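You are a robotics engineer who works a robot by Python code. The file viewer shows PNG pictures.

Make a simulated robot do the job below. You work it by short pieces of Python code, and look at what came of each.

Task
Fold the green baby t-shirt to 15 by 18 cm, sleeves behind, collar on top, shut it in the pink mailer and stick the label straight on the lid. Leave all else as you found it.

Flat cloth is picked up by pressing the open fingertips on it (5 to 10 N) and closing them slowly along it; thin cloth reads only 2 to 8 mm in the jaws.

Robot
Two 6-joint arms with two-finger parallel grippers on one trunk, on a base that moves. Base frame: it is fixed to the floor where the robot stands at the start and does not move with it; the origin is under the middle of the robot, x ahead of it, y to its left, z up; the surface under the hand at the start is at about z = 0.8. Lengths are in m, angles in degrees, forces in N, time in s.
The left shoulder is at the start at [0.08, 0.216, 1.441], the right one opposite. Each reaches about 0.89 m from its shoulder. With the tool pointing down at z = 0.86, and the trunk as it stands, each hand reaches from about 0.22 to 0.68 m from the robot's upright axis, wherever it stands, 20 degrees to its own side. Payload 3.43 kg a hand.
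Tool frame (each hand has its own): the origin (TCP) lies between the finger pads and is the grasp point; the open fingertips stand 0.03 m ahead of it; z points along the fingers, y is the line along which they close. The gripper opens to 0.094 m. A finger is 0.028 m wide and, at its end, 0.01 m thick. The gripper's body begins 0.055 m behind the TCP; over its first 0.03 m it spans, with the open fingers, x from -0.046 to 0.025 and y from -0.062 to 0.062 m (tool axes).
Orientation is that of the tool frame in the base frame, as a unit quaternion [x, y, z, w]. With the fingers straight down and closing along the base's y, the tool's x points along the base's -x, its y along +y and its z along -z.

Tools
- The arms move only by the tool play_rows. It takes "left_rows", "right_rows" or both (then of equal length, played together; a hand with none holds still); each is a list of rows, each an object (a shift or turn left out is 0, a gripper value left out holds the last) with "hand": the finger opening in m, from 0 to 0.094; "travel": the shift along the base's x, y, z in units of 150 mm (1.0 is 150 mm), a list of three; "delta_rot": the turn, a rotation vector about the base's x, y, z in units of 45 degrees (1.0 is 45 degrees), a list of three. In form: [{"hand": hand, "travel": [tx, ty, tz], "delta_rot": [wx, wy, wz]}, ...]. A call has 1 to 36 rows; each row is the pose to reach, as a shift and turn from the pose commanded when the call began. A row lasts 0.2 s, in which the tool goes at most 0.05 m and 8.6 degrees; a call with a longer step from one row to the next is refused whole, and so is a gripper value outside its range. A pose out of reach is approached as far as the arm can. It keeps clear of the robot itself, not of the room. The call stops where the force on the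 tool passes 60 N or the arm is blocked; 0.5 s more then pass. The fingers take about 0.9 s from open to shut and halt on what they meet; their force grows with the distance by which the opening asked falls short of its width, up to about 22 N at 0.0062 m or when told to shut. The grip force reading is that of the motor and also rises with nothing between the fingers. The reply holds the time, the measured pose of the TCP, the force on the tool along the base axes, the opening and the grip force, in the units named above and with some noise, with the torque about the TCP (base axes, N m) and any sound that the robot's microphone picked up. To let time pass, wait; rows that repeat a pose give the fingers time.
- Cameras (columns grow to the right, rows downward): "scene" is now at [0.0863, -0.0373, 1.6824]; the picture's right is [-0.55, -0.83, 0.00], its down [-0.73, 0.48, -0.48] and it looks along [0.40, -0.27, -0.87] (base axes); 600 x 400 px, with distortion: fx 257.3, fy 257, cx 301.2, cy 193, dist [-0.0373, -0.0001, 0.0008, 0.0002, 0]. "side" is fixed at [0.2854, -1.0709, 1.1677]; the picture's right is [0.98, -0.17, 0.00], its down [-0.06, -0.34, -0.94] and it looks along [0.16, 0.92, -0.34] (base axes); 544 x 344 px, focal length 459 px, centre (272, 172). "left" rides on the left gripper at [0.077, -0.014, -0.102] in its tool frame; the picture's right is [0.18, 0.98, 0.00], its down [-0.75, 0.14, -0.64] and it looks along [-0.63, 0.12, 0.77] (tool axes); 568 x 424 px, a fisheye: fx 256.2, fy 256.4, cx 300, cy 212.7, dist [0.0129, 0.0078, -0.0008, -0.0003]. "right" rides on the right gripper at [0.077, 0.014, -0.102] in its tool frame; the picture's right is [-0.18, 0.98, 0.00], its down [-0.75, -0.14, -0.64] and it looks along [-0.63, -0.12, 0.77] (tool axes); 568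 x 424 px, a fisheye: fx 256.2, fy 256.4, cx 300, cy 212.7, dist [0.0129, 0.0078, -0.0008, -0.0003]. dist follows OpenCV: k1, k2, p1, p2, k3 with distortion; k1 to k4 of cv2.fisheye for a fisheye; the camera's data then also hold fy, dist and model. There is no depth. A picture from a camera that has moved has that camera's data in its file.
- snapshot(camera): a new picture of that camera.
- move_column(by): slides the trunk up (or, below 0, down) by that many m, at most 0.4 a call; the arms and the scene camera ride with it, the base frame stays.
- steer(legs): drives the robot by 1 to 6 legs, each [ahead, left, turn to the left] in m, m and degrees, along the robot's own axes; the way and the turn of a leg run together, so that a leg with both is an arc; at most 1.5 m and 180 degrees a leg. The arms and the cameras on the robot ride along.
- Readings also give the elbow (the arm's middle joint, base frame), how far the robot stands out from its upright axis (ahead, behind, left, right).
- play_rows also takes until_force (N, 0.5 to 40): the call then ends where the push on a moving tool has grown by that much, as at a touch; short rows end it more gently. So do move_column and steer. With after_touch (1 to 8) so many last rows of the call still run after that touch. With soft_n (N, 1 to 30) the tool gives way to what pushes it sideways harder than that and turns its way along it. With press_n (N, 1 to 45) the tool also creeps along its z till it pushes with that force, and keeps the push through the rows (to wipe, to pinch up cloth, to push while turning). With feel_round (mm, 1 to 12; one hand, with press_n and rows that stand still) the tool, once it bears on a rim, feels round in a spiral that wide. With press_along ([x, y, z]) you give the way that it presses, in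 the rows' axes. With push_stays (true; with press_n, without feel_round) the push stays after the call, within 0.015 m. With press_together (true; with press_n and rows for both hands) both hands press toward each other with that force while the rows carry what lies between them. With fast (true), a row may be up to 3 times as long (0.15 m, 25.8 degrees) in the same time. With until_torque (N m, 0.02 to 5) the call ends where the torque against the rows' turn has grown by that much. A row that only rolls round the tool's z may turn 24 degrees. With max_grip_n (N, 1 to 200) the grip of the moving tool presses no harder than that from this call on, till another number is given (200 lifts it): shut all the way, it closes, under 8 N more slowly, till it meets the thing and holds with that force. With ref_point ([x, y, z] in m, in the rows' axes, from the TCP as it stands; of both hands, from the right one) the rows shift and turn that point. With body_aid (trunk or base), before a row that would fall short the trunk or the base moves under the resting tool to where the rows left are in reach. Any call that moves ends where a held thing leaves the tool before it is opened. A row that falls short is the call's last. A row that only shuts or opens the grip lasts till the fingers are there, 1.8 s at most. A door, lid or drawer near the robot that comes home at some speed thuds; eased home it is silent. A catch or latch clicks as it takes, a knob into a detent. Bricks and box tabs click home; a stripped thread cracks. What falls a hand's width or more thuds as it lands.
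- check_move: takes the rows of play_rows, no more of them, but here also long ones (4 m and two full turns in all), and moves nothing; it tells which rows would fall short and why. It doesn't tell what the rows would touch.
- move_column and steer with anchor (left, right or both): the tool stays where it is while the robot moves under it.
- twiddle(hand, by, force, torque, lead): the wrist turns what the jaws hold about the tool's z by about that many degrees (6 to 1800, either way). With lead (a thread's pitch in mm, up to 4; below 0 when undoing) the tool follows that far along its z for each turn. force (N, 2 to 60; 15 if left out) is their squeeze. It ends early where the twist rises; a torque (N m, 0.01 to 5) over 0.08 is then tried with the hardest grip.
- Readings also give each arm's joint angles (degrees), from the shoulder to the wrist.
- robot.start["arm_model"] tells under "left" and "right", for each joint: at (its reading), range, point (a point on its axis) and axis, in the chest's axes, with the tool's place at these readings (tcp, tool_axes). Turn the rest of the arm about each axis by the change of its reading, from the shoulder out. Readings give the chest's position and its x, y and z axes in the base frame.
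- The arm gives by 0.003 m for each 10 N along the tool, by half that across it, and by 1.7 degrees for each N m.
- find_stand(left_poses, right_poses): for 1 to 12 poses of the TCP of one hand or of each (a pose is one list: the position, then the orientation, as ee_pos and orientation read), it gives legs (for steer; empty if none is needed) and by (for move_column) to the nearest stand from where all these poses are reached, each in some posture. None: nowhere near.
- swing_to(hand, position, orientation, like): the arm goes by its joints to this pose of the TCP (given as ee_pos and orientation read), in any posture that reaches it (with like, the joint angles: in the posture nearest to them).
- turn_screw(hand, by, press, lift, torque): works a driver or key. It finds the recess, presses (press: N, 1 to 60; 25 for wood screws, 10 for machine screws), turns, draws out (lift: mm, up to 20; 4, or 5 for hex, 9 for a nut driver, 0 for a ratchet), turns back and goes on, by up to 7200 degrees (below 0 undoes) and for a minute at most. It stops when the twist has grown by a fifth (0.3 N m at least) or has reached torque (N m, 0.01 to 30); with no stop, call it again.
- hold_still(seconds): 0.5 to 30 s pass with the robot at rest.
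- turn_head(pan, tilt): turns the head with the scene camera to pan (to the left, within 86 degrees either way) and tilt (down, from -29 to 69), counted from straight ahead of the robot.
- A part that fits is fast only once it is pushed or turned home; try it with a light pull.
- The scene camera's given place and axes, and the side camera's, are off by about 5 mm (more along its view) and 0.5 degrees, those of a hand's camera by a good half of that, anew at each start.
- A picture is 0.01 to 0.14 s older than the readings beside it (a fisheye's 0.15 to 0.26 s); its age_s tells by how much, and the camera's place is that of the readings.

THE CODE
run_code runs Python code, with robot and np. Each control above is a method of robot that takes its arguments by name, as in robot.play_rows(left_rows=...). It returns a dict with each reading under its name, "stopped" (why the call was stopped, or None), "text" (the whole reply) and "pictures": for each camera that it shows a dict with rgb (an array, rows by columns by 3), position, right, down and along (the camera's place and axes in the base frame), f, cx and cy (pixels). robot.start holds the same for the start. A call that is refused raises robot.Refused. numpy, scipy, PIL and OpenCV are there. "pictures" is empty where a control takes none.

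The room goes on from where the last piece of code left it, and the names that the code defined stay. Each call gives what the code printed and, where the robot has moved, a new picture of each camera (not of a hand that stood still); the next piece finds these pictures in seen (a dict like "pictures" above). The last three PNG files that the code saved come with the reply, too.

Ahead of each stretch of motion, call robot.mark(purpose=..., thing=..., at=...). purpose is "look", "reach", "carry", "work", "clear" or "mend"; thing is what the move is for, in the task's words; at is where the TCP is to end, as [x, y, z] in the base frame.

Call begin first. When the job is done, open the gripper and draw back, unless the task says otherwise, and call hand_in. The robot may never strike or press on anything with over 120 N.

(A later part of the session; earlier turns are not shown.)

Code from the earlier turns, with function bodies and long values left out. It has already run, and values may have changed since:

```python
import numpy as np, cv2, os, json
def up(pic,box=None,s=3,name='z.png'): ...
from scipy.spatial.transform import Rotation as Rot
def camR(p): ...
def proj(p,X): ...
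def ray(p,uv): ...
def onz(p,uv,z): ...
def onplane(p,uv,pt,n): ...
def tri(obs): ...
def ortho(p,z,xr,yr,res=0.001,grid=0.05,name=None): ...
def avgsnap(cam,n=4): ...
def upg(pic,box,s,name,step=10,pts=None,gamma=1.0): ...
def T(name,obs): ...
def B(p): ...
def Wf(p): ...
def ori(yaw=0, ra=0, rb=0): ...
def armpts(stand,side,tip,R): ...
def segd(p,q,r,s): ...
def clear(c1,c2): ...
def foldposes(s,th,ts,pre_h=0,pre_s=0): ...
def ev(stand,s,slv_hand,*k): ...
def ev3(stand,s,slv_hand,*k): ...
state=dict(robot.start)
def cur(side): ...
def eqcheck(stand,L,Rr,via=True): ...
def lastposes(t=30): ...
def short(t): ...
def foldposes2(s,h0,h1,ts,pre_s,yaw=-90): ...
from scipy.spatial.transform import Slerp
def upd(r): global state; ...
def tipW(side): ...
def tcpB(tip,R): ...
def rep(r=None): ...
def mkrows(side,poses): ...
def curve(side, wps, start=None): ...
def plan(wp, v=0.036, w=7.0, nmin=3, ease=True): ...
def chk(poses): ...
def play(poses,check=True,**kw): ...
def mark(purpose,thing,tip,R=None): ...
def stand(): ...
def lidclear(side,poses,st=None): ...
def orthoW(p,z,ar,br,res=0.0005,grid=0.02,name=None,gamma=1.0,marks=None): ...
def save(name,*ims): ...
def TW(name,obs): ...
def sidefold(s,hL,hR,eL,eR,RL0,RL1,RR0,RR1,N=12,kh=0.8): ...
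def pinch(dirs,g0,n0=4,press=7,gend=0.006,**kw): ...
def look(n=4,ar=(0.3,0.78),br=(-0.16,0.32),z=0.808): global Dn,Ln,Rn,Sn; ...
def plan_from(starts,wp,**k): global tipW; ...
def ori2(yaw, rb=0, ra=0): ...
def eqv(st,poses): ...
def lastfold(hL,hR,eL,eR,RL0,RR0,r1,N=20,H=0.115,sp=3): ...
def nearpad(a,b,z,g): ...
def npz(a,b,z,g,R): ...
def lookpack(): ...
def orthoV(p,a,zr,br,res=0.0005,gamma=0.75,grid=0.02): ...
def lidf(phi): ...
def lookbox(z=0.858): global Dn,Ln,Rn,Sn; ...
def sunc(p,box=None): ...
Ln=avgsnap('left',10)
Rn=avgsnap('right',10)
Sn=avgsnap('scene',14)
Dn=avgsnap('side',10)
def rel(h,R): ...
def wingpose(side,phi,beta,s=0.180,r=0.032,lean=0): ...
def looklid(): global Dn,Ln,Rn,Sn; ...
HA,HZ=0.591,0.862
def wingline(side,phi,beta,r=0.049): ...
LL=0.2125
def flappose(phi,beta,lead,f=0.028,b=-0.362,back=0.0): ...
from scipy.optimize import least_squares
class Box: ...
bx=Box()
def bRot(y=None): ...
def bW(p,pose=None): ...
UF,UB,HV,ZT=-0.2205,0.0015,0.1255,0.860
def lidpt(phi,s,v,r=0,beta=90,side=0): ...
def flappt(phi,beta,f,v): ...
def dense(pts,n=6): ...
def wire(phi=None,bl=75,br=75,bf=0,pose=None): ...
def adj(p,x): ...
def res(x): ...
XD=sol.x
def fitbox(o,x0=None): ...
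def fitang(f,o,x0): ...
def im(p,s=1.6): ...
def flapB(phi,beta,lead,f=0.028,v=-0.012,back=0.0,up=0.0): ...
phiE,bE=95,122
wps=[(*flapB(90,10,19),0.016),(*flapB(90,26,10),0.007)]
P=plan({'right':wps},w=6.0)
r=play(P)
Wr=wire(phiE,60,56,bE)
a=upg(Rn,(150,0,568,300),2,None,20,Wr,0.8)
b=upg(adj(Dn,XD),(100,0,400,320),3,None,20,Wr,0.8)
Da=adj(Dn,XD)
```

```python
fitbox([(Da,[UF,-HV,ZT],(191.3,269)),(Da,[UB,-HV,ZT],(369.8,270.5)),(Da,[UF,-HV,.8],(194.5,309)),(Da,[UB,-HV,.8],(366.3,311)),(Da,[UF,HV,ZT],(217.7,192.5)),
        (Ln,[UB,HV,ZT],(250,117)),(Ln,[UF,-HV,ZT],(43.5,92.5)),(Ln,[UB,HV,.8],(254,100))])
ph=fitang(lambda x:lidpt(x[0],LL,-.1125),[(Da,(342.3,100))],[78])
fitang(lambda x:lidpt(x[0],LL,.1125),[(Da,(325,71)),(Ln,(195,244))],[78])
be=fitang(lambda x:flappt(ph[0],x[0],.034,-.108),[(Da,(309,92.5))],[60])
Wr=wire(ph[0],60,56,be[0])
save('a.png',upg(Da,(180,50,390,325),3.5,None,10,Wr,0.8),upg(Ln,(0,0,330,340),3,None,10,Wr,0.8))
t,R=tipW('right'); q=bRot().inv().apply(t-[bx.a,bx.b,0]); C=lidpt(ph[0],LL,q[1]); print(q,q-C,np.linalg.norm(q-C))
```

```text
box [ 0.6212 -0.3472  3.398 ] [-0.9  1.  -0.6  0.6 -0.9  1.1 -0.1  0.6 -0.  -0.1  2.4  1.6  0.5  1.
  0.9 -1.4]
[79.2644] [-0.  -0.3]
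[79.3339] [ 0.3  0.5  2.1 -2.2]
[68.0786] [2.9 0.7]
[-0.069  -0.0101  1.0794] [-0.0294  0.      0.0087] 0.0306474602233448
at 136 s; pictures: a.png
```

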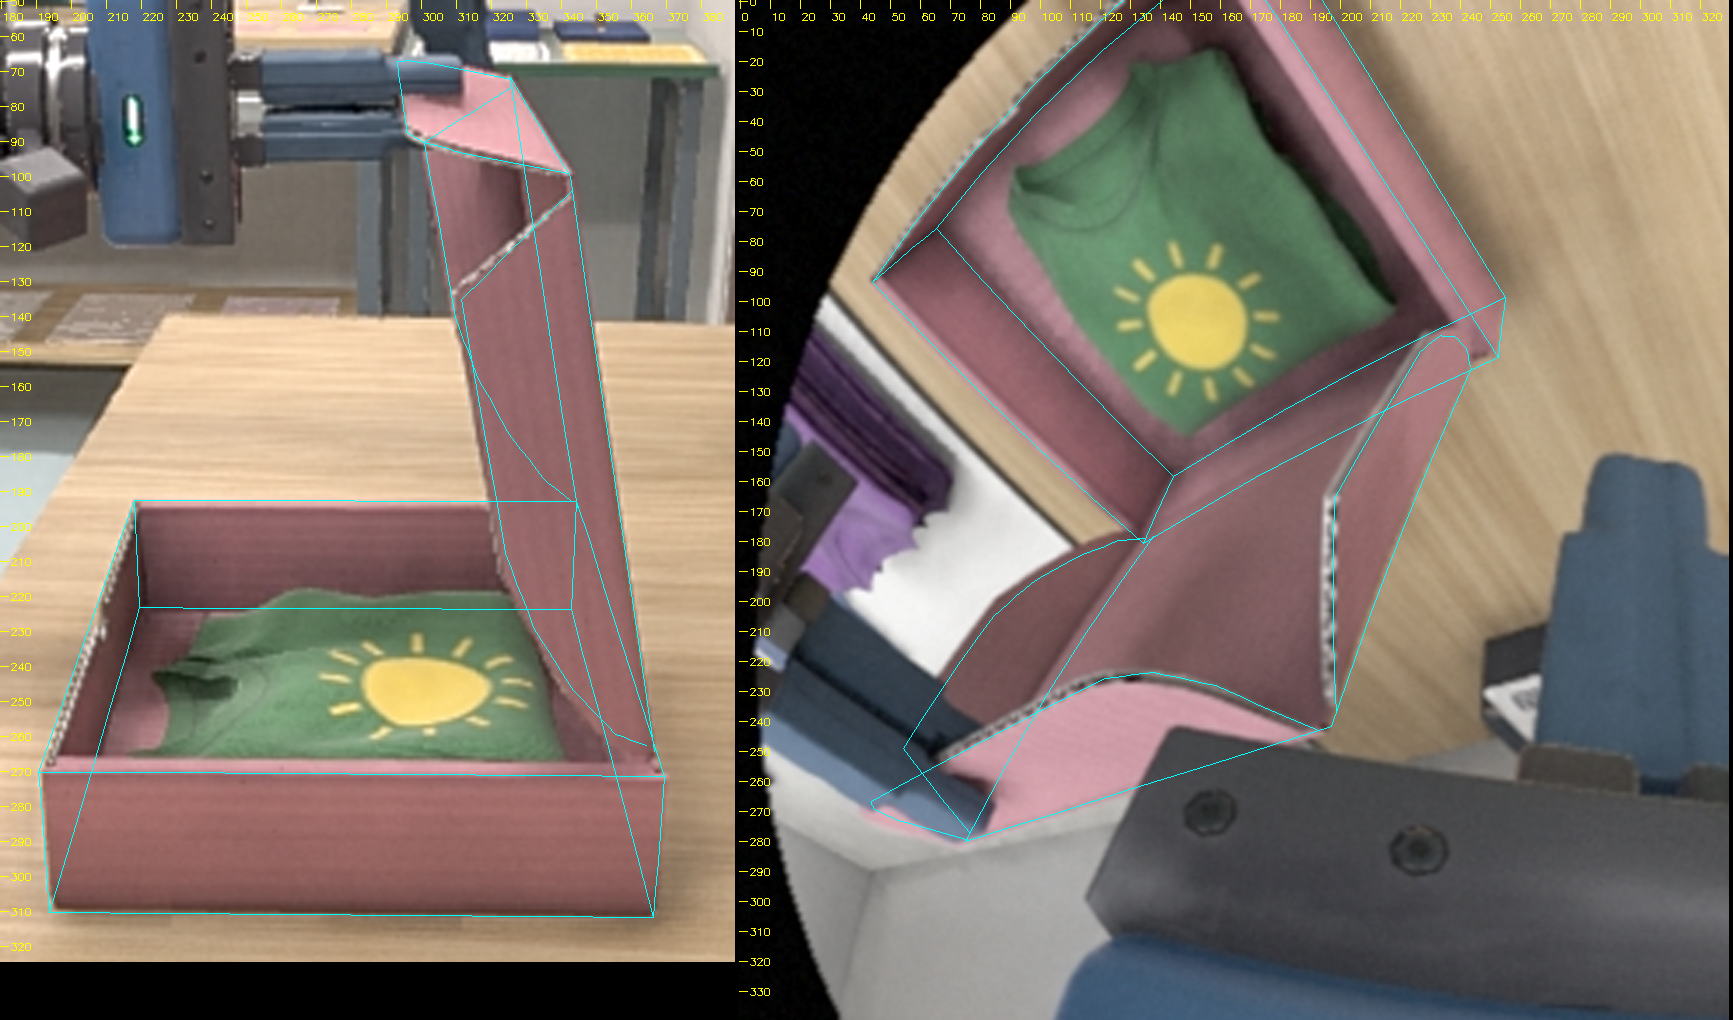

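```python
def foldwps(phiE,bE,n=7,f0=0.0306,lead=14):
    o=[]
    for k in np.arange(1,n+1)/n:
        o.append((*flapB(79.3+(phiE-79.3)*k,67+(bE-67)*k,lead,f=f0,v=-0.0101,up=0.001),None))
    return o
for phiE,bE in ((92,120),(98,122),(104,124)):
    w=foldwps(phiE,bE); P=plan({'right':w},w=6.0)
    st=stand()
    print(phiE,bE,len(P['right']),w[-1][0],w[-1][0]-0.235*w[-1][1].apply([0,0,1]),[short(chk(eqv((st[0],st[1],st[2],z),P))) for z in (1.5065,1.47,1.43,1.39)])
print(flapB(79.3,67,14,f=0.0306,v=-0.0101,up=0.001)[0],tipW('right')[0])
pinT=bW([-0.150,0.1215,ZT]); 
for yaw in (-30,-60,-86.6):
  for ra in (0,-12):
    Rp=ori(yaw,ra,0)
    w=[(pinT+[0.02,0.035,0.09],Slerp([0,1],Rot.concatenate([tipW('left')[1],Rp]))(0.7),None),(pinT+[0,0.004,0.025],Rp,None),(pinT+[0,0,0.004],Rp,None)]
    P=plan({'left':w}); c1=armpts(stand()[:3]+(1.44,),'left',pinT,Rp)[0]
    print(yaw,ra,len(P['left']),short(chk(P)),min(clear(c1,armpts(stand()[:3]+(1.44,),'right',t,R)[0]) for t,R,g in foldwps(98,122)+[(*tipW('right'),0)]))
```

```text
92 120 8 [ 0.6017 -0.3584  1.0609] [ 0.4274 -0.3688  0.9036] ['r[7,8|is stretched|0.007]', 'ok', 'ok', 'ok']
98 122 8 [ 0.623  -0.3572  1.0609] [ 0.4381 -0.3682  0.9162] ['r[7,8|is stretched|0.006]', 'ok', 'ok', 'ok']
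104 124 7 [ 0.644  -0.3559  1.0587] [ 0.4496 -0.3675  0.9273] ['r[6,7|is stretched|0.004]', 'ok', 'ok', 'ok']
[ 0.5528 -0.3614  1.0783] [ 0.5529 -0.3613  1.0794]
-30 0 8 ok 0.021020952793405677
-30 -12 8 ok 0.04554535841827053
-60 0 8 ok 0.034419873638400496
-60 -12 8 ok 0.05871221927701512
-86.6 0 11 ok 0.05159999999999996
-86.6 -12 11 ok 0.07552931846401467
at 136 s; pictures: scene, side
```

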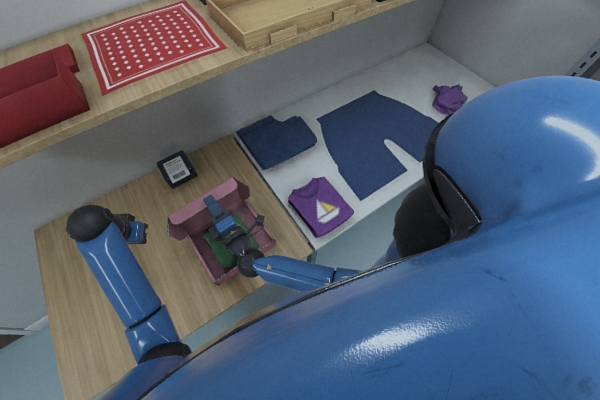

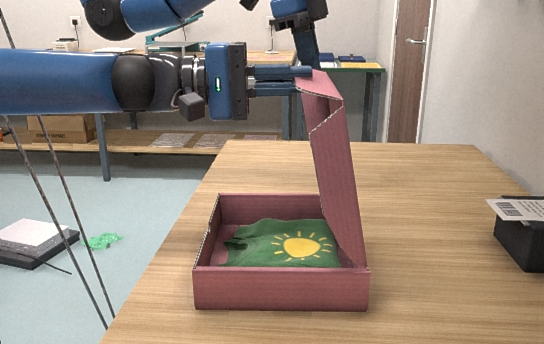

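```python
def Rbox(z,y):
    z=np.array(z,float); z/=np.linalg.norm(z); y=np.array(y,float); y-=z*(y@z); y/=np.linalg.norm(y); return Rot.from_matrix(np.c_[np.cross(y,z),y,z])
def vblock(side,phi,beta=92,s=0.165,g=0.05,iota=55,ahead=0,dv=0.45,off=0.0,flip=1,info=False):
    # one finger on the lid's back, the other on the wing's outer face; box frame -> W
    sg=1 if side=='left' else -1; es,n=lidf(phi); ev=np.array([0,sg,0.])
    z=np.cos(np.radians(ahead))*(-np.sin(np.radians(iota))*ev-np.cos(np.radians(iota))*np.array([0,0,1.]))+np.sin(np.radians(ahead))*np.array([1.,0,0])
    e1=n-z*(n@z); e1/=np.linalg.norm(e1); e2=np.cross(z,e1); 
    ps=np.radians(np.linspace(-89,89,713)); Y=np.cos(ps)[:,None]*e1+np.sin(ps)[:,None]*e2; k=np.argmin(np.abs(Y@ev-dv)+0.001*np.abs(ps)); y=Y[k]
    x=np.cross(y,z); b=np.radians(beta); w=np.cos(b)*ev+np.sin(b)*n; wo=np.sin(b)*ev-np.cos(b)*n
    cs=lambda sn:np.array([sn*(g/2+t)*y+u*x for t in (0,0.010) for u in (-0.011,0.011)])
    T,Wg=cs(-1),cs(1); iT=np.argmax(T@n); iW=np.argmin(Wg@wo)
    A=np.array([[n@ev,n@n],[wo@ev,wo@n]]); c=np.linalg.solve(A,[-0.0015-off-T[iT]@n,0.0015-Wg[iW]@wo]); c=c[0]*ev+c[1]*n
    c=c+es*(s-Wg[iW]@es)
    if info: print(side,phi,'top d %.3f s %.3f | wing r %.3f'%(-(c+T[iT])@ev,(c+T[iT])@es,(c+Wg[iW])@w),'y',y.round(2),'x',(x*sg*flip).round(2),'z.n %.2f'%(z@n))
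    return bW(c+[0,sg*0.1125,HZ]),bRot()*Rbox(z,y*sg*flip)
for ph_ in (90,70,50,35,18):
    vblock('left',ph_,info=True); 
vblock('right',90,info=True); vblock('right',18,info=True)
print(tipW('left')[1].as_matrix().round(2)); print(ori(-86.6,-12,0).as_matrix().round(2)); print(tipW('right')[1].as_matrix().round(2))
```

```text
left 90 top d 0.022 s 0.197 | wing r 0.029 y [-0.62  0.45 -0.64] x [-0.79 -0.36  0.51] z.n 0.00
left 70 top d 0.022 s 0.185 | wing r 0.039 y [-0.62  0.45 -0.64] x [-0.78 -0.36  0.51] z.n 0.20
left 50 top d 0.023 s 0.170 | wing r 0.043 y [-0.62  0.45 -0.64] x [-0.79 -0.36  0.51] z.n 0.37
left 35 top d 0.023 s 0.158 | wing r 0.043 y [-0.62  0.45 -0.64] x [-0.79 -0.36  0.51] z.n 0.47
left 18 top d 0.014 s 0.126 | wing r 0.033 y [-0.62  0.45 -0.64] x [-0.78 -0.36  0.51] z.n 0.55
right 90 top d 0.022 s 0.197 | wing r 0.029 y [-0.62 -0.45 -0.64] x [-0.79  0.36  0.51] z.n 0.00
right 18 top d 0.014 s 0.126 | wing r 0.033 y [-0.62 -0.45 -0.64] x [-0.78  0.36  0.51] z.n 0.55
[[-0.85  0.48  0.24]
 [ 0.49  0.87  0.  ]
 [-0.21  0.12 -0.97]]
[[-0.06  1.   -0.  ]
 [ 0.98  0.06 -0.21]
 [-0.21 -0.01 -0.98]]
[[ 0.06  0.03  1.  ]
 [-1.    0.    0.06]
 [ 0.   -1.    0.03]]
at 136 s; pictures: none, as the robot has not moved
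```

```python
def vblock(side,phi,beta=92,s=0.160,r=0.028,g=0.042,iota=55,ahead=0,off=0.0,info=False,pose=None):
    sg=1 if side=='left' else -1; es,n=lidf(phi); ev=np.array([0,sg,0.])
    z=np.cos(np.radians(ahead))*(-np.sin(np.radians(iota))*ev-np.cos(np.radians(iota))*np.array([0,0,1.]))+np.sin(np.radians(ahead))*np.array([1.,0,0])
    e1=n-z*(n@z); e1/=np.linalg.norm(e1); e2=np.cross(z,e1); e2*=np.sign(e2@ev)
    def sol(ps,beta):
        y=np.cos(ps)*e1+np.sin(ps)*e2; x=np.cross(y,z); b=np.radians(beta); w=np.cos(b)*ev+np.sin(b)*n; wo=np.sin(b)*ev-np.cos(b)*n
        cs=lambda sn:np.array([sn*(g/2+t)*y+u*x for t in (0,0.010) for u in (-0.011,0.011)])
        T,Wg=cs(-1),cs(1); iT=np.argmax(T@n); iW=np.argmin(Wg@wo)
        A=np.array([[n@ev,n@n],[wo@ev,wo@n]]); c=np.linalg.solve(A,[-0.0015-off-T[iT]@n,0.0015-Wg[iW]@wo]); c=c[0]*ev+c[1]*n
        c=c+es*(s-Wg[iW]@es); return c,y,x,-(c+T[iT])@ev,(c+T[iT])@es,(c+Wg[iW])@w
    PS=np.radians(np.arange(5,85,0.25)); k=np.argmin([abs(sol(p,92)[5]-r) for p in PS]); c,y,x,d,sT,rr=sol(PS[k],beta)
    if info: print(side,phi,'psi %.0f top d %.3f s %.3f | wing r %.3f'%(np.degrees(PS[k]),d,sT,rr),'y',y.round(2),'x',(x*sg).round(2),'z.n %.2f'%(z@n))
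    return bW(c+[0,sg*0.1125,HZ],pose),bRot(None if pose is None else pose[2])*Rbox(z,y*sg)
for ph_ in (90,75,60,45,30,18): vblock('left',ph_,info=True)
for ph_ in (90,75,60,45,30,18): vblock('left',ph_,iota=48,g=0.045,info=True)
def fblock(phi,beta,d=0.024,f=0.024,v=0.0,off=0.0):
    # right hand: one fingertip on the lid's top d from the crease, the other on the flap's outer face f from it
    es,n=lidf(phi); b=np.radians(beta); A=lidpt(phi,LL-d,v)-(0.0015+off)*n; Bq=flappt(phi,beta,f,v)+0.0015*(np.sin(b)*es-np.cos(b)*n)
    y=A-Bq; g=np.linalg.norm(y); y/=g; ang=np.degrees(np.arctan2(y[2],y[0]))
    return bW((A+Bq)/2),bRot()*ori(90,0,-ang),g
for be_ in (58,80,104): t,R,g=fblock(17,be_); print(be_,t,R.apply([0,0,1]),g)
st=stand()
for z in (1.47,1.43,1.39,1.35,1.31):
    V={s:[(*vblock(s,p),0.042) for p in (90,75,60,45,30,18)] for s in ('left','right')}
    V['left']=[(bW([-0.15,0.1215,ZT]),ori(-50,-12,0),0)]+V['left']+[(bW([0.012,0.0,0.835]),ori(0,-30,0),0)]*2
    V['right']=[(*flapB(90,70,10),0.04)]+V['right']+[fblock(17,58),fblock(14,104)]
    print(z,short(chk(eqv((st[0],st[1],st[2],z),V))))
```

```text
left 90 psi 45 top d 0.017 s 0.184 | wing r 0.028 y [-0.7   0.41 -0.58] x [-0.71 -0.4   0.58] z.n 0.00
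left 75 psi 45 top d 0.020 s 0.182 | wing r 0.028 y [-0.54  0.48 -0.69] x [-0.84 -0.31  0.44] z.n 0.15
left 60 psi 43 top d 0.022 s 0.180 | wing r 0.028 y [-0.37  0.53 -0.76] x [-0.93 -0.21  0.31] z.n 0.29
left 45 psi 40 top d 0.023 s 0.178 | wing r 0.028 y [-0.19  0.56 -0.8 ] x [-0.98 -0.11  0.16] z.n 0.41
left 30 psi 34 top d 0.024 s 0.176 | wing r 0.029 y [-0.03  0.57 -0.82] x [-1.   -0.02  0.02] z.n 0.50
left 18 psi 21 top d 0.024 s 0.191 | wing r 0.025 y [-0.02  0.57 -0.82] x [-1.   -0.01  0.01] z.n 0.55
left 90 psi 49 top d 0.022 s 0.185 | wing r 0.028 y [-0.66  0.5  -0.56] x [-0.75 -0.44  0.49] z.n 0.00
left 75 psi 48 top d 0.025 s 0.182 | wing r 0.028 y [-0.51  0.58 -0.64] x [-0.86 -0.34  0.38] z.n 0.17
left 60 psi 46 top d 0.028 s 0.179 | wing r 0.028 y [-0.36  0.62 -0.69] x [-0.93 -0.24  0.27] z.n 0.33
left 45 psi 42 top d 0.029 s 0.177 | wing r 0.028 y [-0.2   0.66 -0.73] x [-0.98 -0.13  0.15] z.n 0.47
left 30 psi 36 top d 0.030 s 0.176 | wing r 0.028 y [-0.03  0.67 -0.74] x [-1.   -0.02  0.02] z.n 0.58
left 18 psi 22 top d 0.030 s 0.169 | wing r 0.031 y [-0.02  0.67 -0.74] x [-1.   -0.01  0.01] z.n 0.64
58 [ 0.4205 -0.3591  0.914 ] [ 0.2075  0.0123 -0.9781] 0.04343617480342999
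80 [ 0.4239 -0.3589  0.911 ] [ 0.39    0.0232 -0.9205] 0.038698496098770616
104 [ 0.4286 -0.3586  0.9094] [ 0.5726  0.034  -0.8192] 0.031915783076451834
1.47 l[8,9|is stretched|0.01] r[2,3|he shoulder)|0.114]
1.43 r[2,3|this posture|0.113]
1.39 l[2|he shoulder)|0.127] r[2,3|this posture|0.112]
1.35 l[2,3|he shoulder)|0.193] r[2,3,4|he shoulder)|0.105]
1.31 l[1,2,3|he shoulder)|0.035] r[2,3,4,5,6,8,9|he shoulder)|0.102]
at 136 s; pictures: scene, side
```

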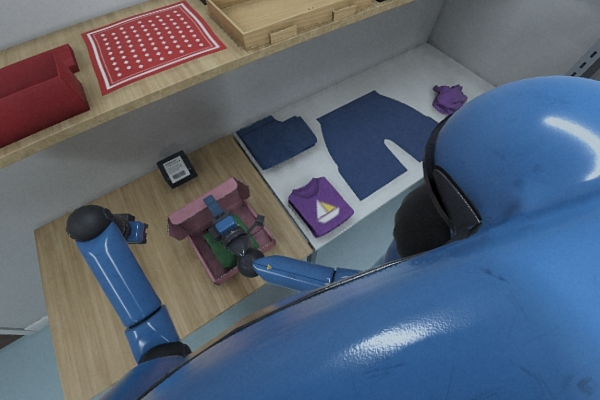

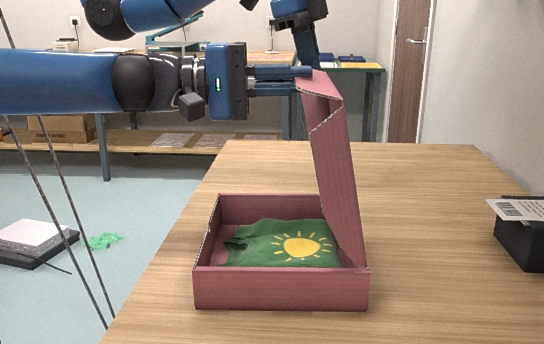

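```python
z=1.44
V={'right':[(*flapB(90,70,10),0.04)]+[(*vblock('right',p),0.042) for p in (90,75,60,45,30,18)]}
print(chk(eqv((st[0],st[1],st[2],z),V)))
print([ (j['at'],j['range']) for j in robot.start['arm_model']['right']['joints']] if 'joints' in robot.start['arm_model']['right'] else robot.start['arm_model']['right'])
for s in ('left','right'):
  for ph_ in (90,75,60):
    for io in (55,70,85):
        t,R=vblock(s,ph_,iota=io); print(s,ph_,io,np.round(armpts(st[:3]+(z,),s,t,R)[1:],2),end=' ; ')
    print()
```

```text
right hand would fall short: row 2, 3 (row 2: the arm can't take that pose from this posture; short by 0.113 m and 146.0 degrees; another posture of the arm reaches the last pose; with body_aid the robot looks for a place from which the rows are in reach)
{'at': [65.21, 6.95, 0.0, 95.37, -0.01, -102.33, -65.22], 'range': [[-107.0, 107.0], [-66.0, 124.0], [0.0, 0.0], [2.0, 147.0], [-164.0, 164.0], [-115.0, 115.0], [-172.0, 172.0]], 'point': [[0.0797, -0.2155, 0.1021], [0.0798, -0.2155, 0.0002], [0.0853, -0.2274, -0.1077], [0.1136, -0.2887, -0.355], [0.1586, -0.386, -0.3695], [0.247, -0.5775, -0.3234], [0.247, -0.5775, -0.3934]], 'axis': [[0.0002, -0.0001, -1.0], [-0.9078, -0.4194, -0.0001], [0.0, 0.0, 0.0], [-0.9078, -0.4194, -0.0001], [0.4097, -0.8869, 0.2136], [-0.9078, -0.4193, 0.0], [0.0, 0.0, -1.0]], 'slides': [False, False, False, False, False, False, False], 'tcp': [0.247, -0.5775, -0.5284], 'tool_axes': [[-1.0, -0.0003, 0.0], [-0.0003, 1.0, 0.0], [0.0, 0.0, -1.0]]}
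left 90 55 [  0.58 102.6 ] ; left 90 70 [  0.61 100.25] ; left 90 85 [  0.64 100.44] ; 
left 75 55 [  0.54 104.03] ; left 75 70 [  0.58 101.78] ; left 75 85 [  0.62 101.84] ; 
left 60 55 [  0.52 103.79] ; left 60 70 [  0.56 102.26] ; left 60 85 [  0.6  102.86] ; 
right 90 55 [  0.61 104.59] ; right 90 70 [  0.64 103.1 ] ; right 90 85 [  0.68 103.48] ; 
right 75 55 [  0.58 107.1 ] ; right 75 70 [  0.61 105.75] ; right 75 85 [  0.65 106.5 ] ; 
right 60 55 [  0.56 107.73] ; right 60 70 [  0.59 106.98] ; right 60 85 [  0.63 108.08] ;
at 136 s; pictures: scene, side
```

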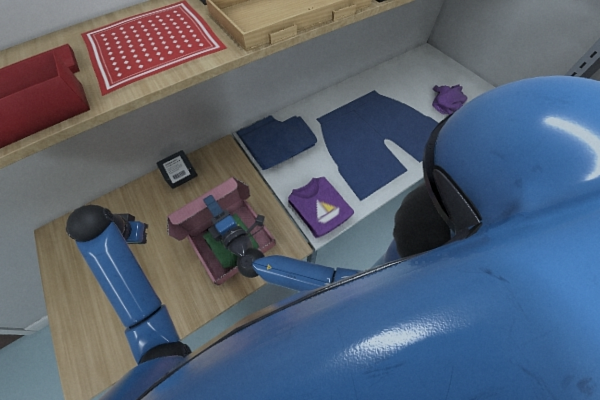

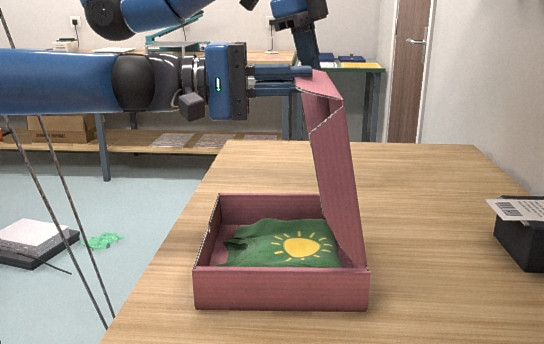

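```python
AM=robot.start['arm_model']; IDX=[0,1,3,4,5,6]
def fk(side,q):
    m=AM[side]; Rr=Rot.identity(); t=np.zeros(3)
    for i in IDX:
        ax=np.array(m['axis'][i]); p=np.array(m['point'][i]); Ri=Rot.from_rotvec(ax/np.linalg.norm(ax)*np.radians(q[i]-m['at'][i]))
        t=t+Rr.apply(p-Ri.apply(p)); Rr=Rr*Ri
    return Rr.apply(m['tcp'])+t, Rr*Rot.from_matrix(np.array(m['tool_axes']).T)
def toChest(st_,tip,R):
    a,b,h,z=st_; Rz=Rot.from_euler('z',-h,degrees=True); return Rz.apply(np.asarray(tip)-0.03*R.apply([0,0,1])-[a,b,z]),Rz*R
def ik(side,st_,tip,R,q0):
    p,r=toChest(st_,tip,R); q=np.array(q0,float)
    def f(x):
        q[IDX]=x; P,Rr=fk(side,q); return np.r_[P-p,0.2*(Rr*r.inv()).as_rotvec(),1e-6*(x-np.array(q0)[IDX])]
    s=least_squares(f,q[IDX].copy()); q[IDX]=s.x; return q.copy(),np.linalg.norm(s.fun[:6])
def jpath(side,st_,poses,q0=None,every=1,show=True):
    q=np.array(state[side+'_joint angles'] if q0 is None else q0,float); out=[]
    for i,p in enumerate(poses):
        q,e=ik(side,st_,p[0],p[1],q); out.append(q)
        if show and (i%every==0 or i==len(poses)-1): print(side[0],i,q[IDX].round(0),'ERR %.3f'%e if e>0.002 else '')
    return np.array(out)
for s in ('left','right'): print(state[s+'_joint angles'],ik(s,stand(),*tipW(s),state[s+'_joint angles']))
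st2=st[:3]+(1.44,)
w=foldwps(98,122,4)+[(*flapB(92,90,10),0),(*flapB(90,60,10),0),(bW([-0.08,-0.1,1.1]),ori(60,10,-40),0),(bW([-0.03,-0.18,1.08]),ori(30,35,-20),0)]+[(*vblock('right',p),0.042) for p in (90,75,60,45,30,18)]+[fblock(17,58),fblock(14,104)]
jpath('right',st2,w);
w=[(pinT,ori(-50,-12,0),0)]+[(*vblock('left',p),0.042) for p in (90,75,60,45,30,18)]+[(bW([0.012,0.0,0.835]),ori(0,-30,0),0)]
jpath('left',st2,w);
```

```text
[-1.8, 11.0, 0.0, 108.8, -0.7, -106.0, -27.5] (array([  -1.6575,   10.9824,    0.    ,  108.7889,   -0.8018, -105.9932,
        -27.2981]), np.float64(6.490064990771334e-11))
[-40.9, -8.9, 0.0, 92.9, -100.5, -37.7, 11.9] (array([ -40.7751,   -8.7108,    0.    ,   92.6618, -100.745 ,  -37.1541,
         12.1454]), np.float64(6.298564661405952e-10))
r 0 [ -39.   -7.   96. -110.  -36.   17.] 
r 1 [ -36.   -2.   83. -133.  -42.   39.] 
r 2 [ -33.    5.   68. -148.  -54.   55.] 
r 3 [ -30.   16.   45. -158.  -71.   66.] 
r 4 [ -35.   -3.   94. -104.  -32.   12.] 
r 5 [-35.  -0. 113. -37. -52. -54.] 
r 6 [-16.   4. 131.  -2. -94. -42.] 
r 7 [  11.   19.  105.   38. -105.  -19.] 
r 8 [   8.   33.   65.   56. -105.   44.] 
r 9 [   9.   25.   77.   57. -107.   35.] 
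r 10 [  10.   18.   83.   57. -108.   24.] 
r 11 [  10.   13.   86.   56. -107.   10.] 
r 12 [  11.    9.   84.   55. -104.   -5.] 
r 13 [  12.    5.   84.   54. -103.   -9.] 
r 14 [-37.  -1. 110.  -7. -98. -59.] 
r 15 [-47. -13. 111. -26. -70. -44.] 
l 0 [ -7.   2.  97.  12. -97. -40.] 
l 1 [  11.   25.   78.   56. -103.   52.] 
l 2 [  11.   18.   87.   57. -104.   42.] 
l 3 [  11.   11.   93.   57. -104.   30.] 
l 4 [  12.    6.   95.   56. -102.   15.] 
l 5 [ 12.   2.  93.  55. -99.   1.] 
l 6 [ 12.  -2.  92.  55. -97.  -4.] 
l 7 [ -9.  39.  31.  32. -68.  -2.]
at 136 s; pictures: none, as the robot has not moved
```

```python
pinT=bW([-0.150,0.1215,ZT]); Rp=ori(-55,-8,0)
mark('reach','pink mailer: hold it down by its left wall',pinT,Rp)
r=upd(robot.move_column(by=-0.068,anchor='right')); rep(r); print(stand())
w=[(pinT+[0.015,0.028,0.055],Slerp([0,1],Rot.concatenate([tipW('left')[1],Rp]))(0.7),None),(pinT+[0,0.001,0.006],Rp,None)]
r=play(plan({'left':w}))
looklid(); Da=adj(Dn,XD); Wr=wire(79.3,60,56,67)
save('a.png',upg(Da,(160,50,390,325),3.5,None,10,Wr,0.8),upg(Ln,(100,0,500,340),2.5,None,20,Wr,0.8))
```

```text
stopped: None | clock 137.9 | []
  left tip [ 0.5546 -0.1496  0.9881] z [ 0.24  0.   -0.97] gap 0.0 gripF 16.5 F [0.1 0.7 1.7]
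  right tip [ 0.5526 -0.3614  1.0797] z [1.   0.06 0.02] gap 0.0084 gripF 3.6 F [ 1.2 -5.3  0.6]
(np.float64(0.01674070253936104), np.float64(-0.3479407979505833), -0.8000000000000007, 1.4392)
stopped: None | clock 139.7 | ["left joints allow a turn about the tool's z of: [120.0, -210.0]"]
  left tip [ 0.4643 -0.2339  0.8648] z [ 0.   -0.14 -0.99] gap 0.0 gripF 16.6 F [-0.6  1.2  2.3]
  right tip [ 0.5525 -0.3615  1.0797] z [1.   0.06 0.03] gap 0.0084 gripF 4.4 F [ 1.  -5.2  1.1]
at 140 s; pictures: scene, left, side, a.png
```

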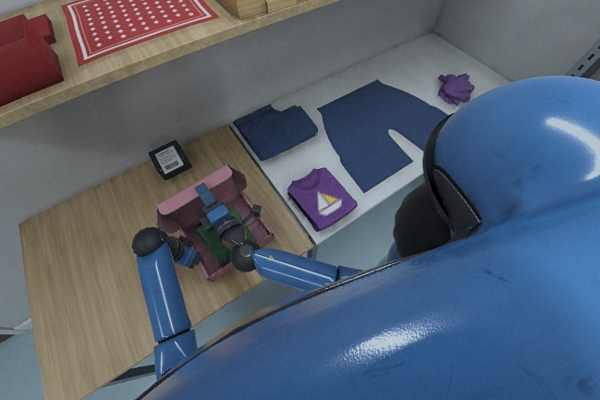

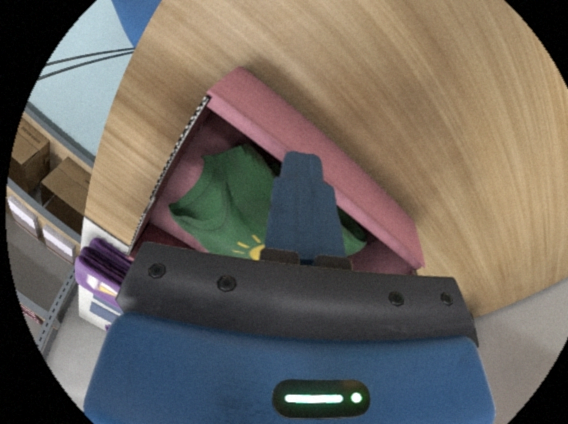

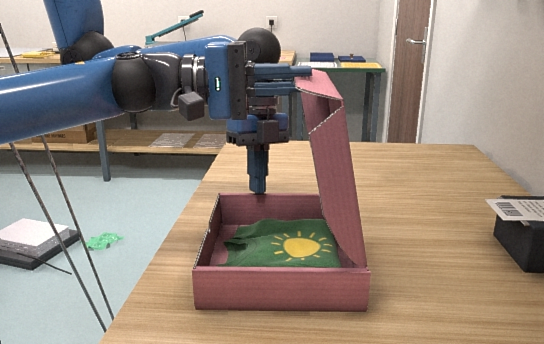

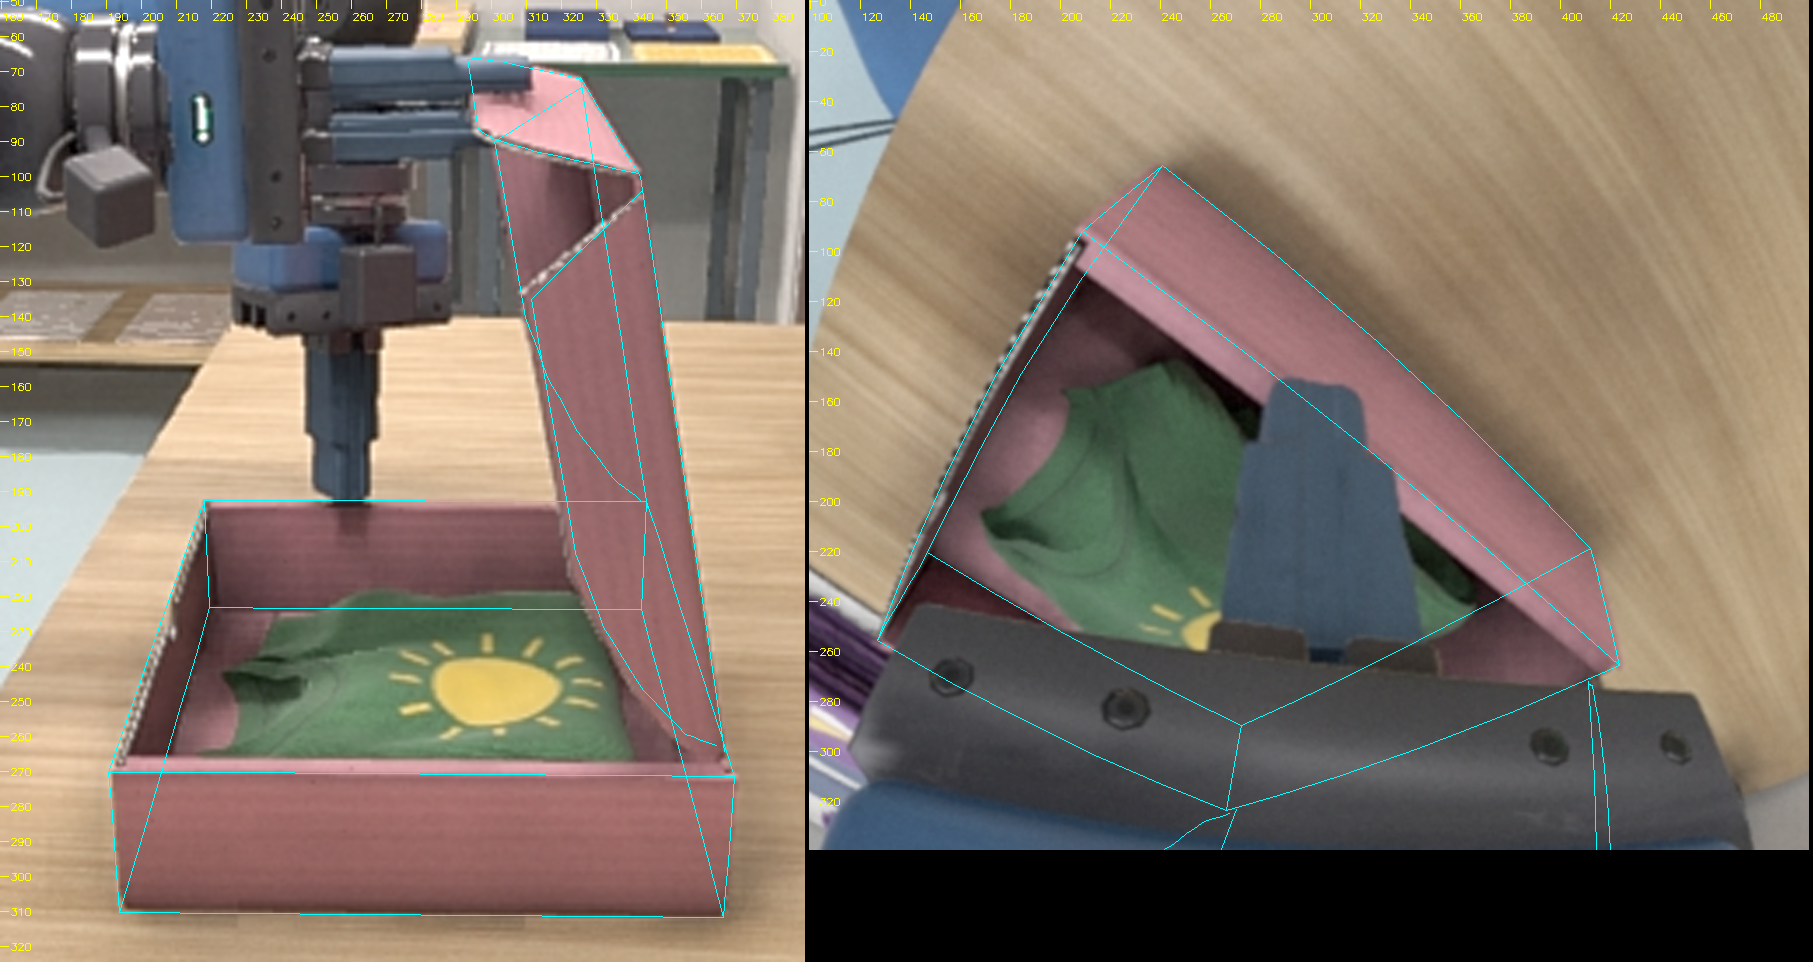

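```python
t,R=tipW('left')
mark('work','pink mailer: hold it down by its left wall',pinT,Rp)
r=play({'left':[(t+[0,-0.001,-0.002],R,None)]+[(t+[0,-0.001,-0.003],R,None)]*3},press_n=9,push_stays=True)
w=foldwps(99,122); P=plan({'right':w},w=5.5,v=0.02); print(len(P['right']))
mark('work','pink mailer: crease the tuck flap',*w[-1][:2])
r=play(P); print(r['right_ft_torque'],state['right_joint angles'],state['chest position'])
looklid(); Da=adj(Dn,XD); Wr=wire(99,60,56,122)
save('a.png',upg(Da,(160,50,420,325),3.5,None,10,Wr,0.8),upg(Rn,(150,0,568,300),2.3,None,20,Wr,0.8))
```

```text
stopped: None | clock 140.7 | ["left joints allow a turn about the tool's z of: [120.0, -210.0]"]
  left tip [ 0.4645 -0.2352  0.8613] z [ 0.   -0.14 -0.99] gap 0.0 gripF 15.8 F [-1.9  1.4  9.1]
  right tip [ 0.552  -0.3615  1.0796] z [1.   0.06 0.03] gap 0.0084 gripF 4.0 F [ 1.3 -4.7  0.1]
8
stopped: None | clock 142.8 | ["right joints allow a turn about the tool's z of: [100.0, -230.0]"]
  left tip [ 0.4646 -0.2352  0.8613] z [ 0.01 -0.14 -0.99] gap 0.0 gripF 15.9 F [-0.5  1.2  7.8]
  right tip [ 0.6266 -0.3564  1.062 ] z [0.79 0.05 0.61] gap 0.0073 gripF 2.1 F [ 0.8 -4.1  3.6]
[-0.59, 0.34, 0.89] [-30.2, 15.7, 0.0, 46.4, -158.1, -69.6, 65.5] [-0.0725, -0.342, 1.4392]
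at 143 s; pictures: scene, right, left, side, a.png
```

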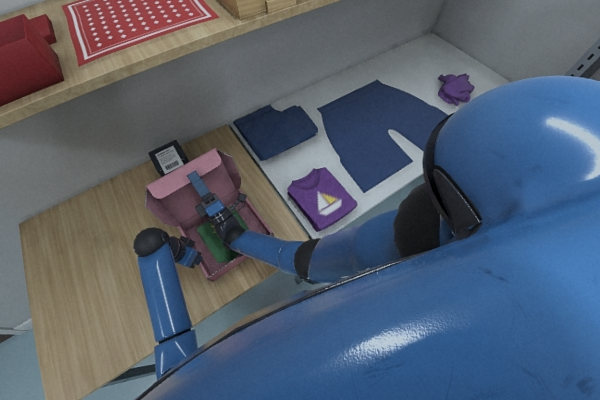

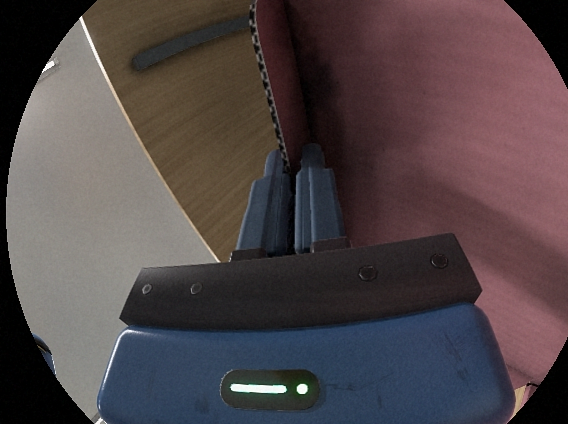

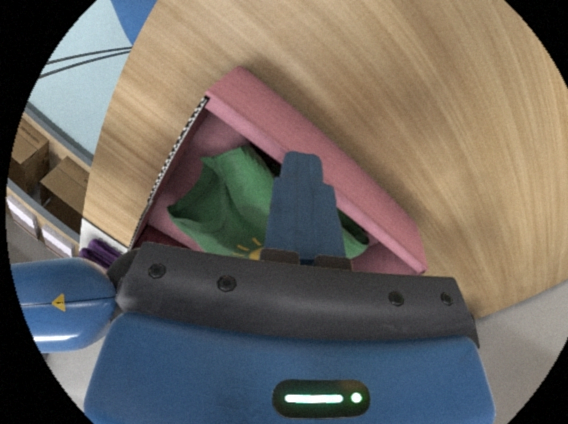

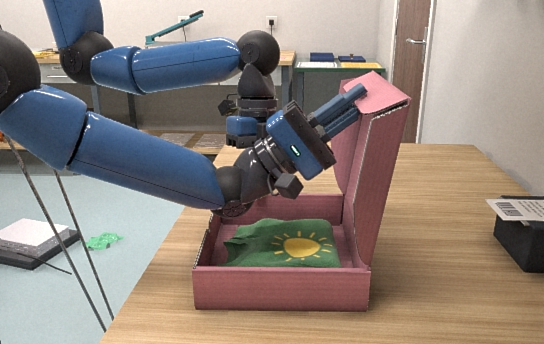

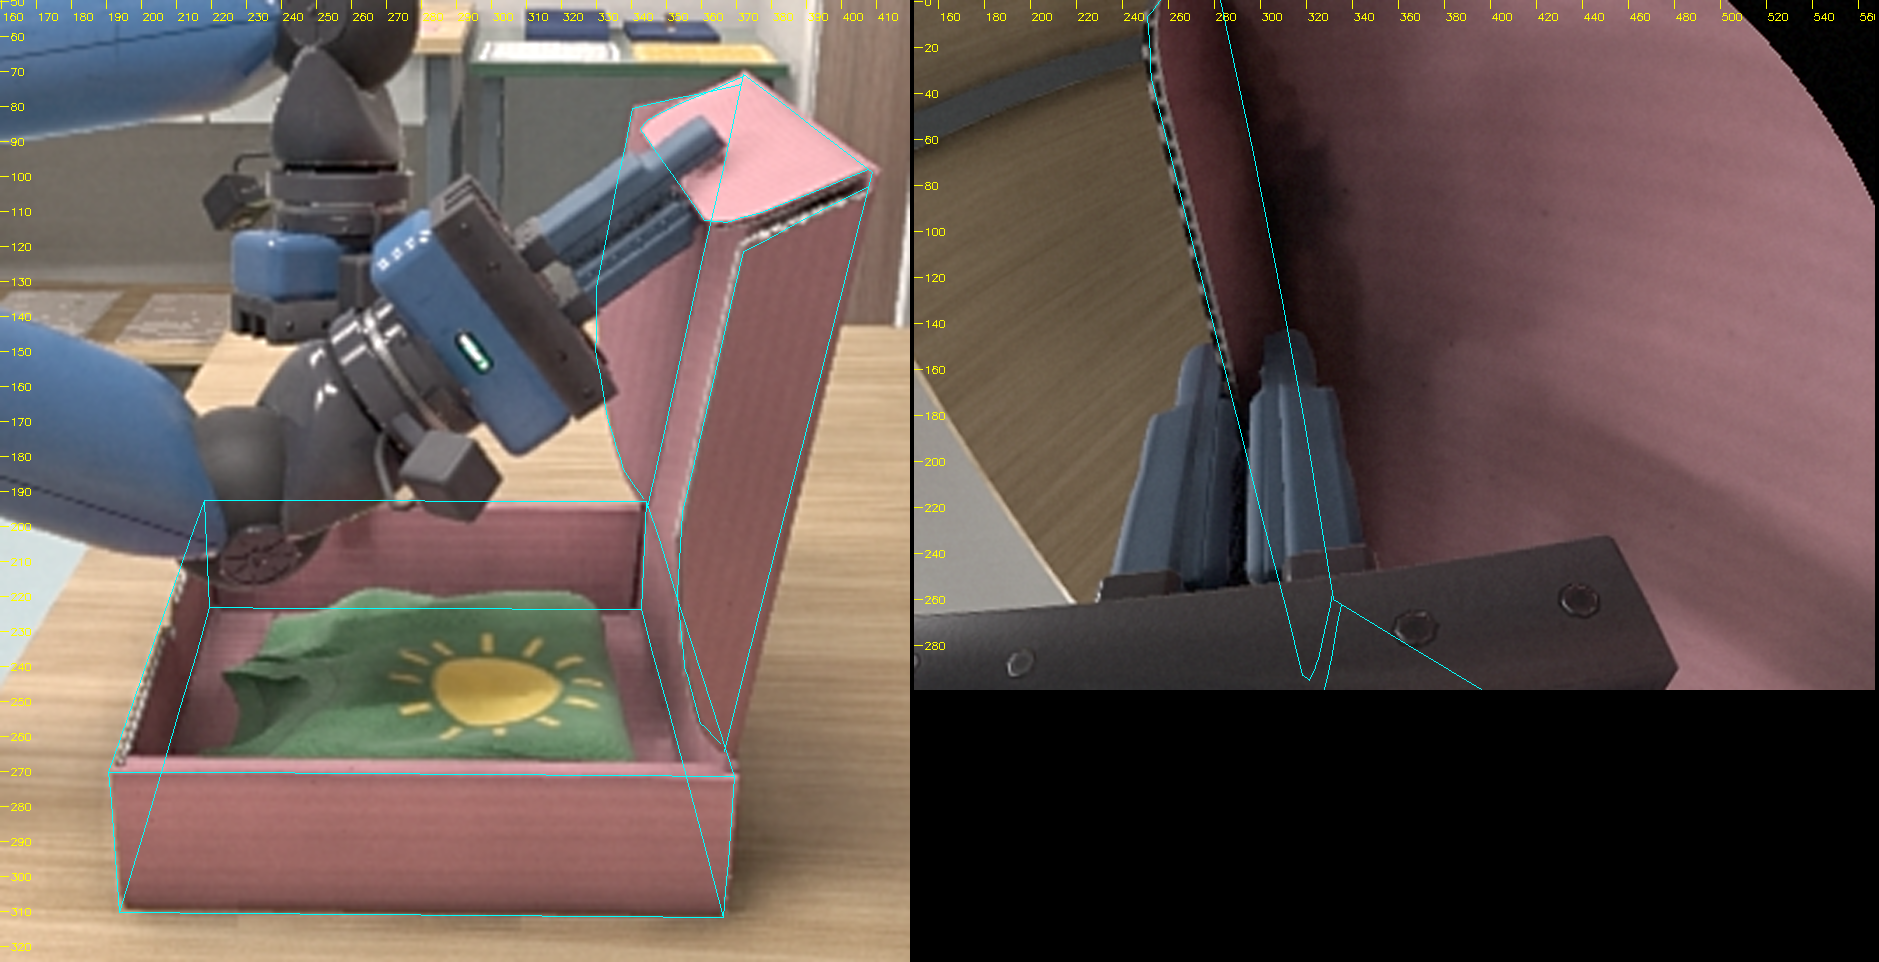

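```python
k=dict(f=0.0306,v=-0.0101)
w=[(*flapB(96,110,13,up=0.001,**k),0.007),(*flapB(93,96,10,up=0.001,**k),0.010),(*flapB(90,78,8,up=-0.002,**k),0.026),(*flapB(89,62,8,up=0.0,back=0.006,**k),0.042),(*flapB(89,58,4,back=0.045,**k),0.042)]
P=plan({'right':w},w=7,v=0.025); print(len(P['right']))
mark('clear','pink mailer: tuck flap',*w[-1][:2])
r=play(P)
looklid(); Da=adj(Dn,XD); Wr=wire(90,60,56,60)
save('a.png',upg(Da,(200,20,420,325),4,None,10,Wr,0.8),upg(Rn,(150,0,568,300),2.3,None,20,Wr,0.8))
```

```text
11
stopped: None | clock 146.2 | ["right joints allow a turn about the tool's z of: [230.0, -110.0]"]
  left tip [ 0.4646 -0.2353  0.8612] z [ 0.   -0.14 -0.99] gap 0.0 gripF 16.1 F [-1.8  1.4 10.4]
  right tip [ 0.5533 -0.3622  1.1088] z [ 0.89  0.05 -0.46] gap 0.0416 gripF 0.1 F [ 1.6 -4.4  0.9]
at 146 s; pictures: scene, right, side, a.png
```

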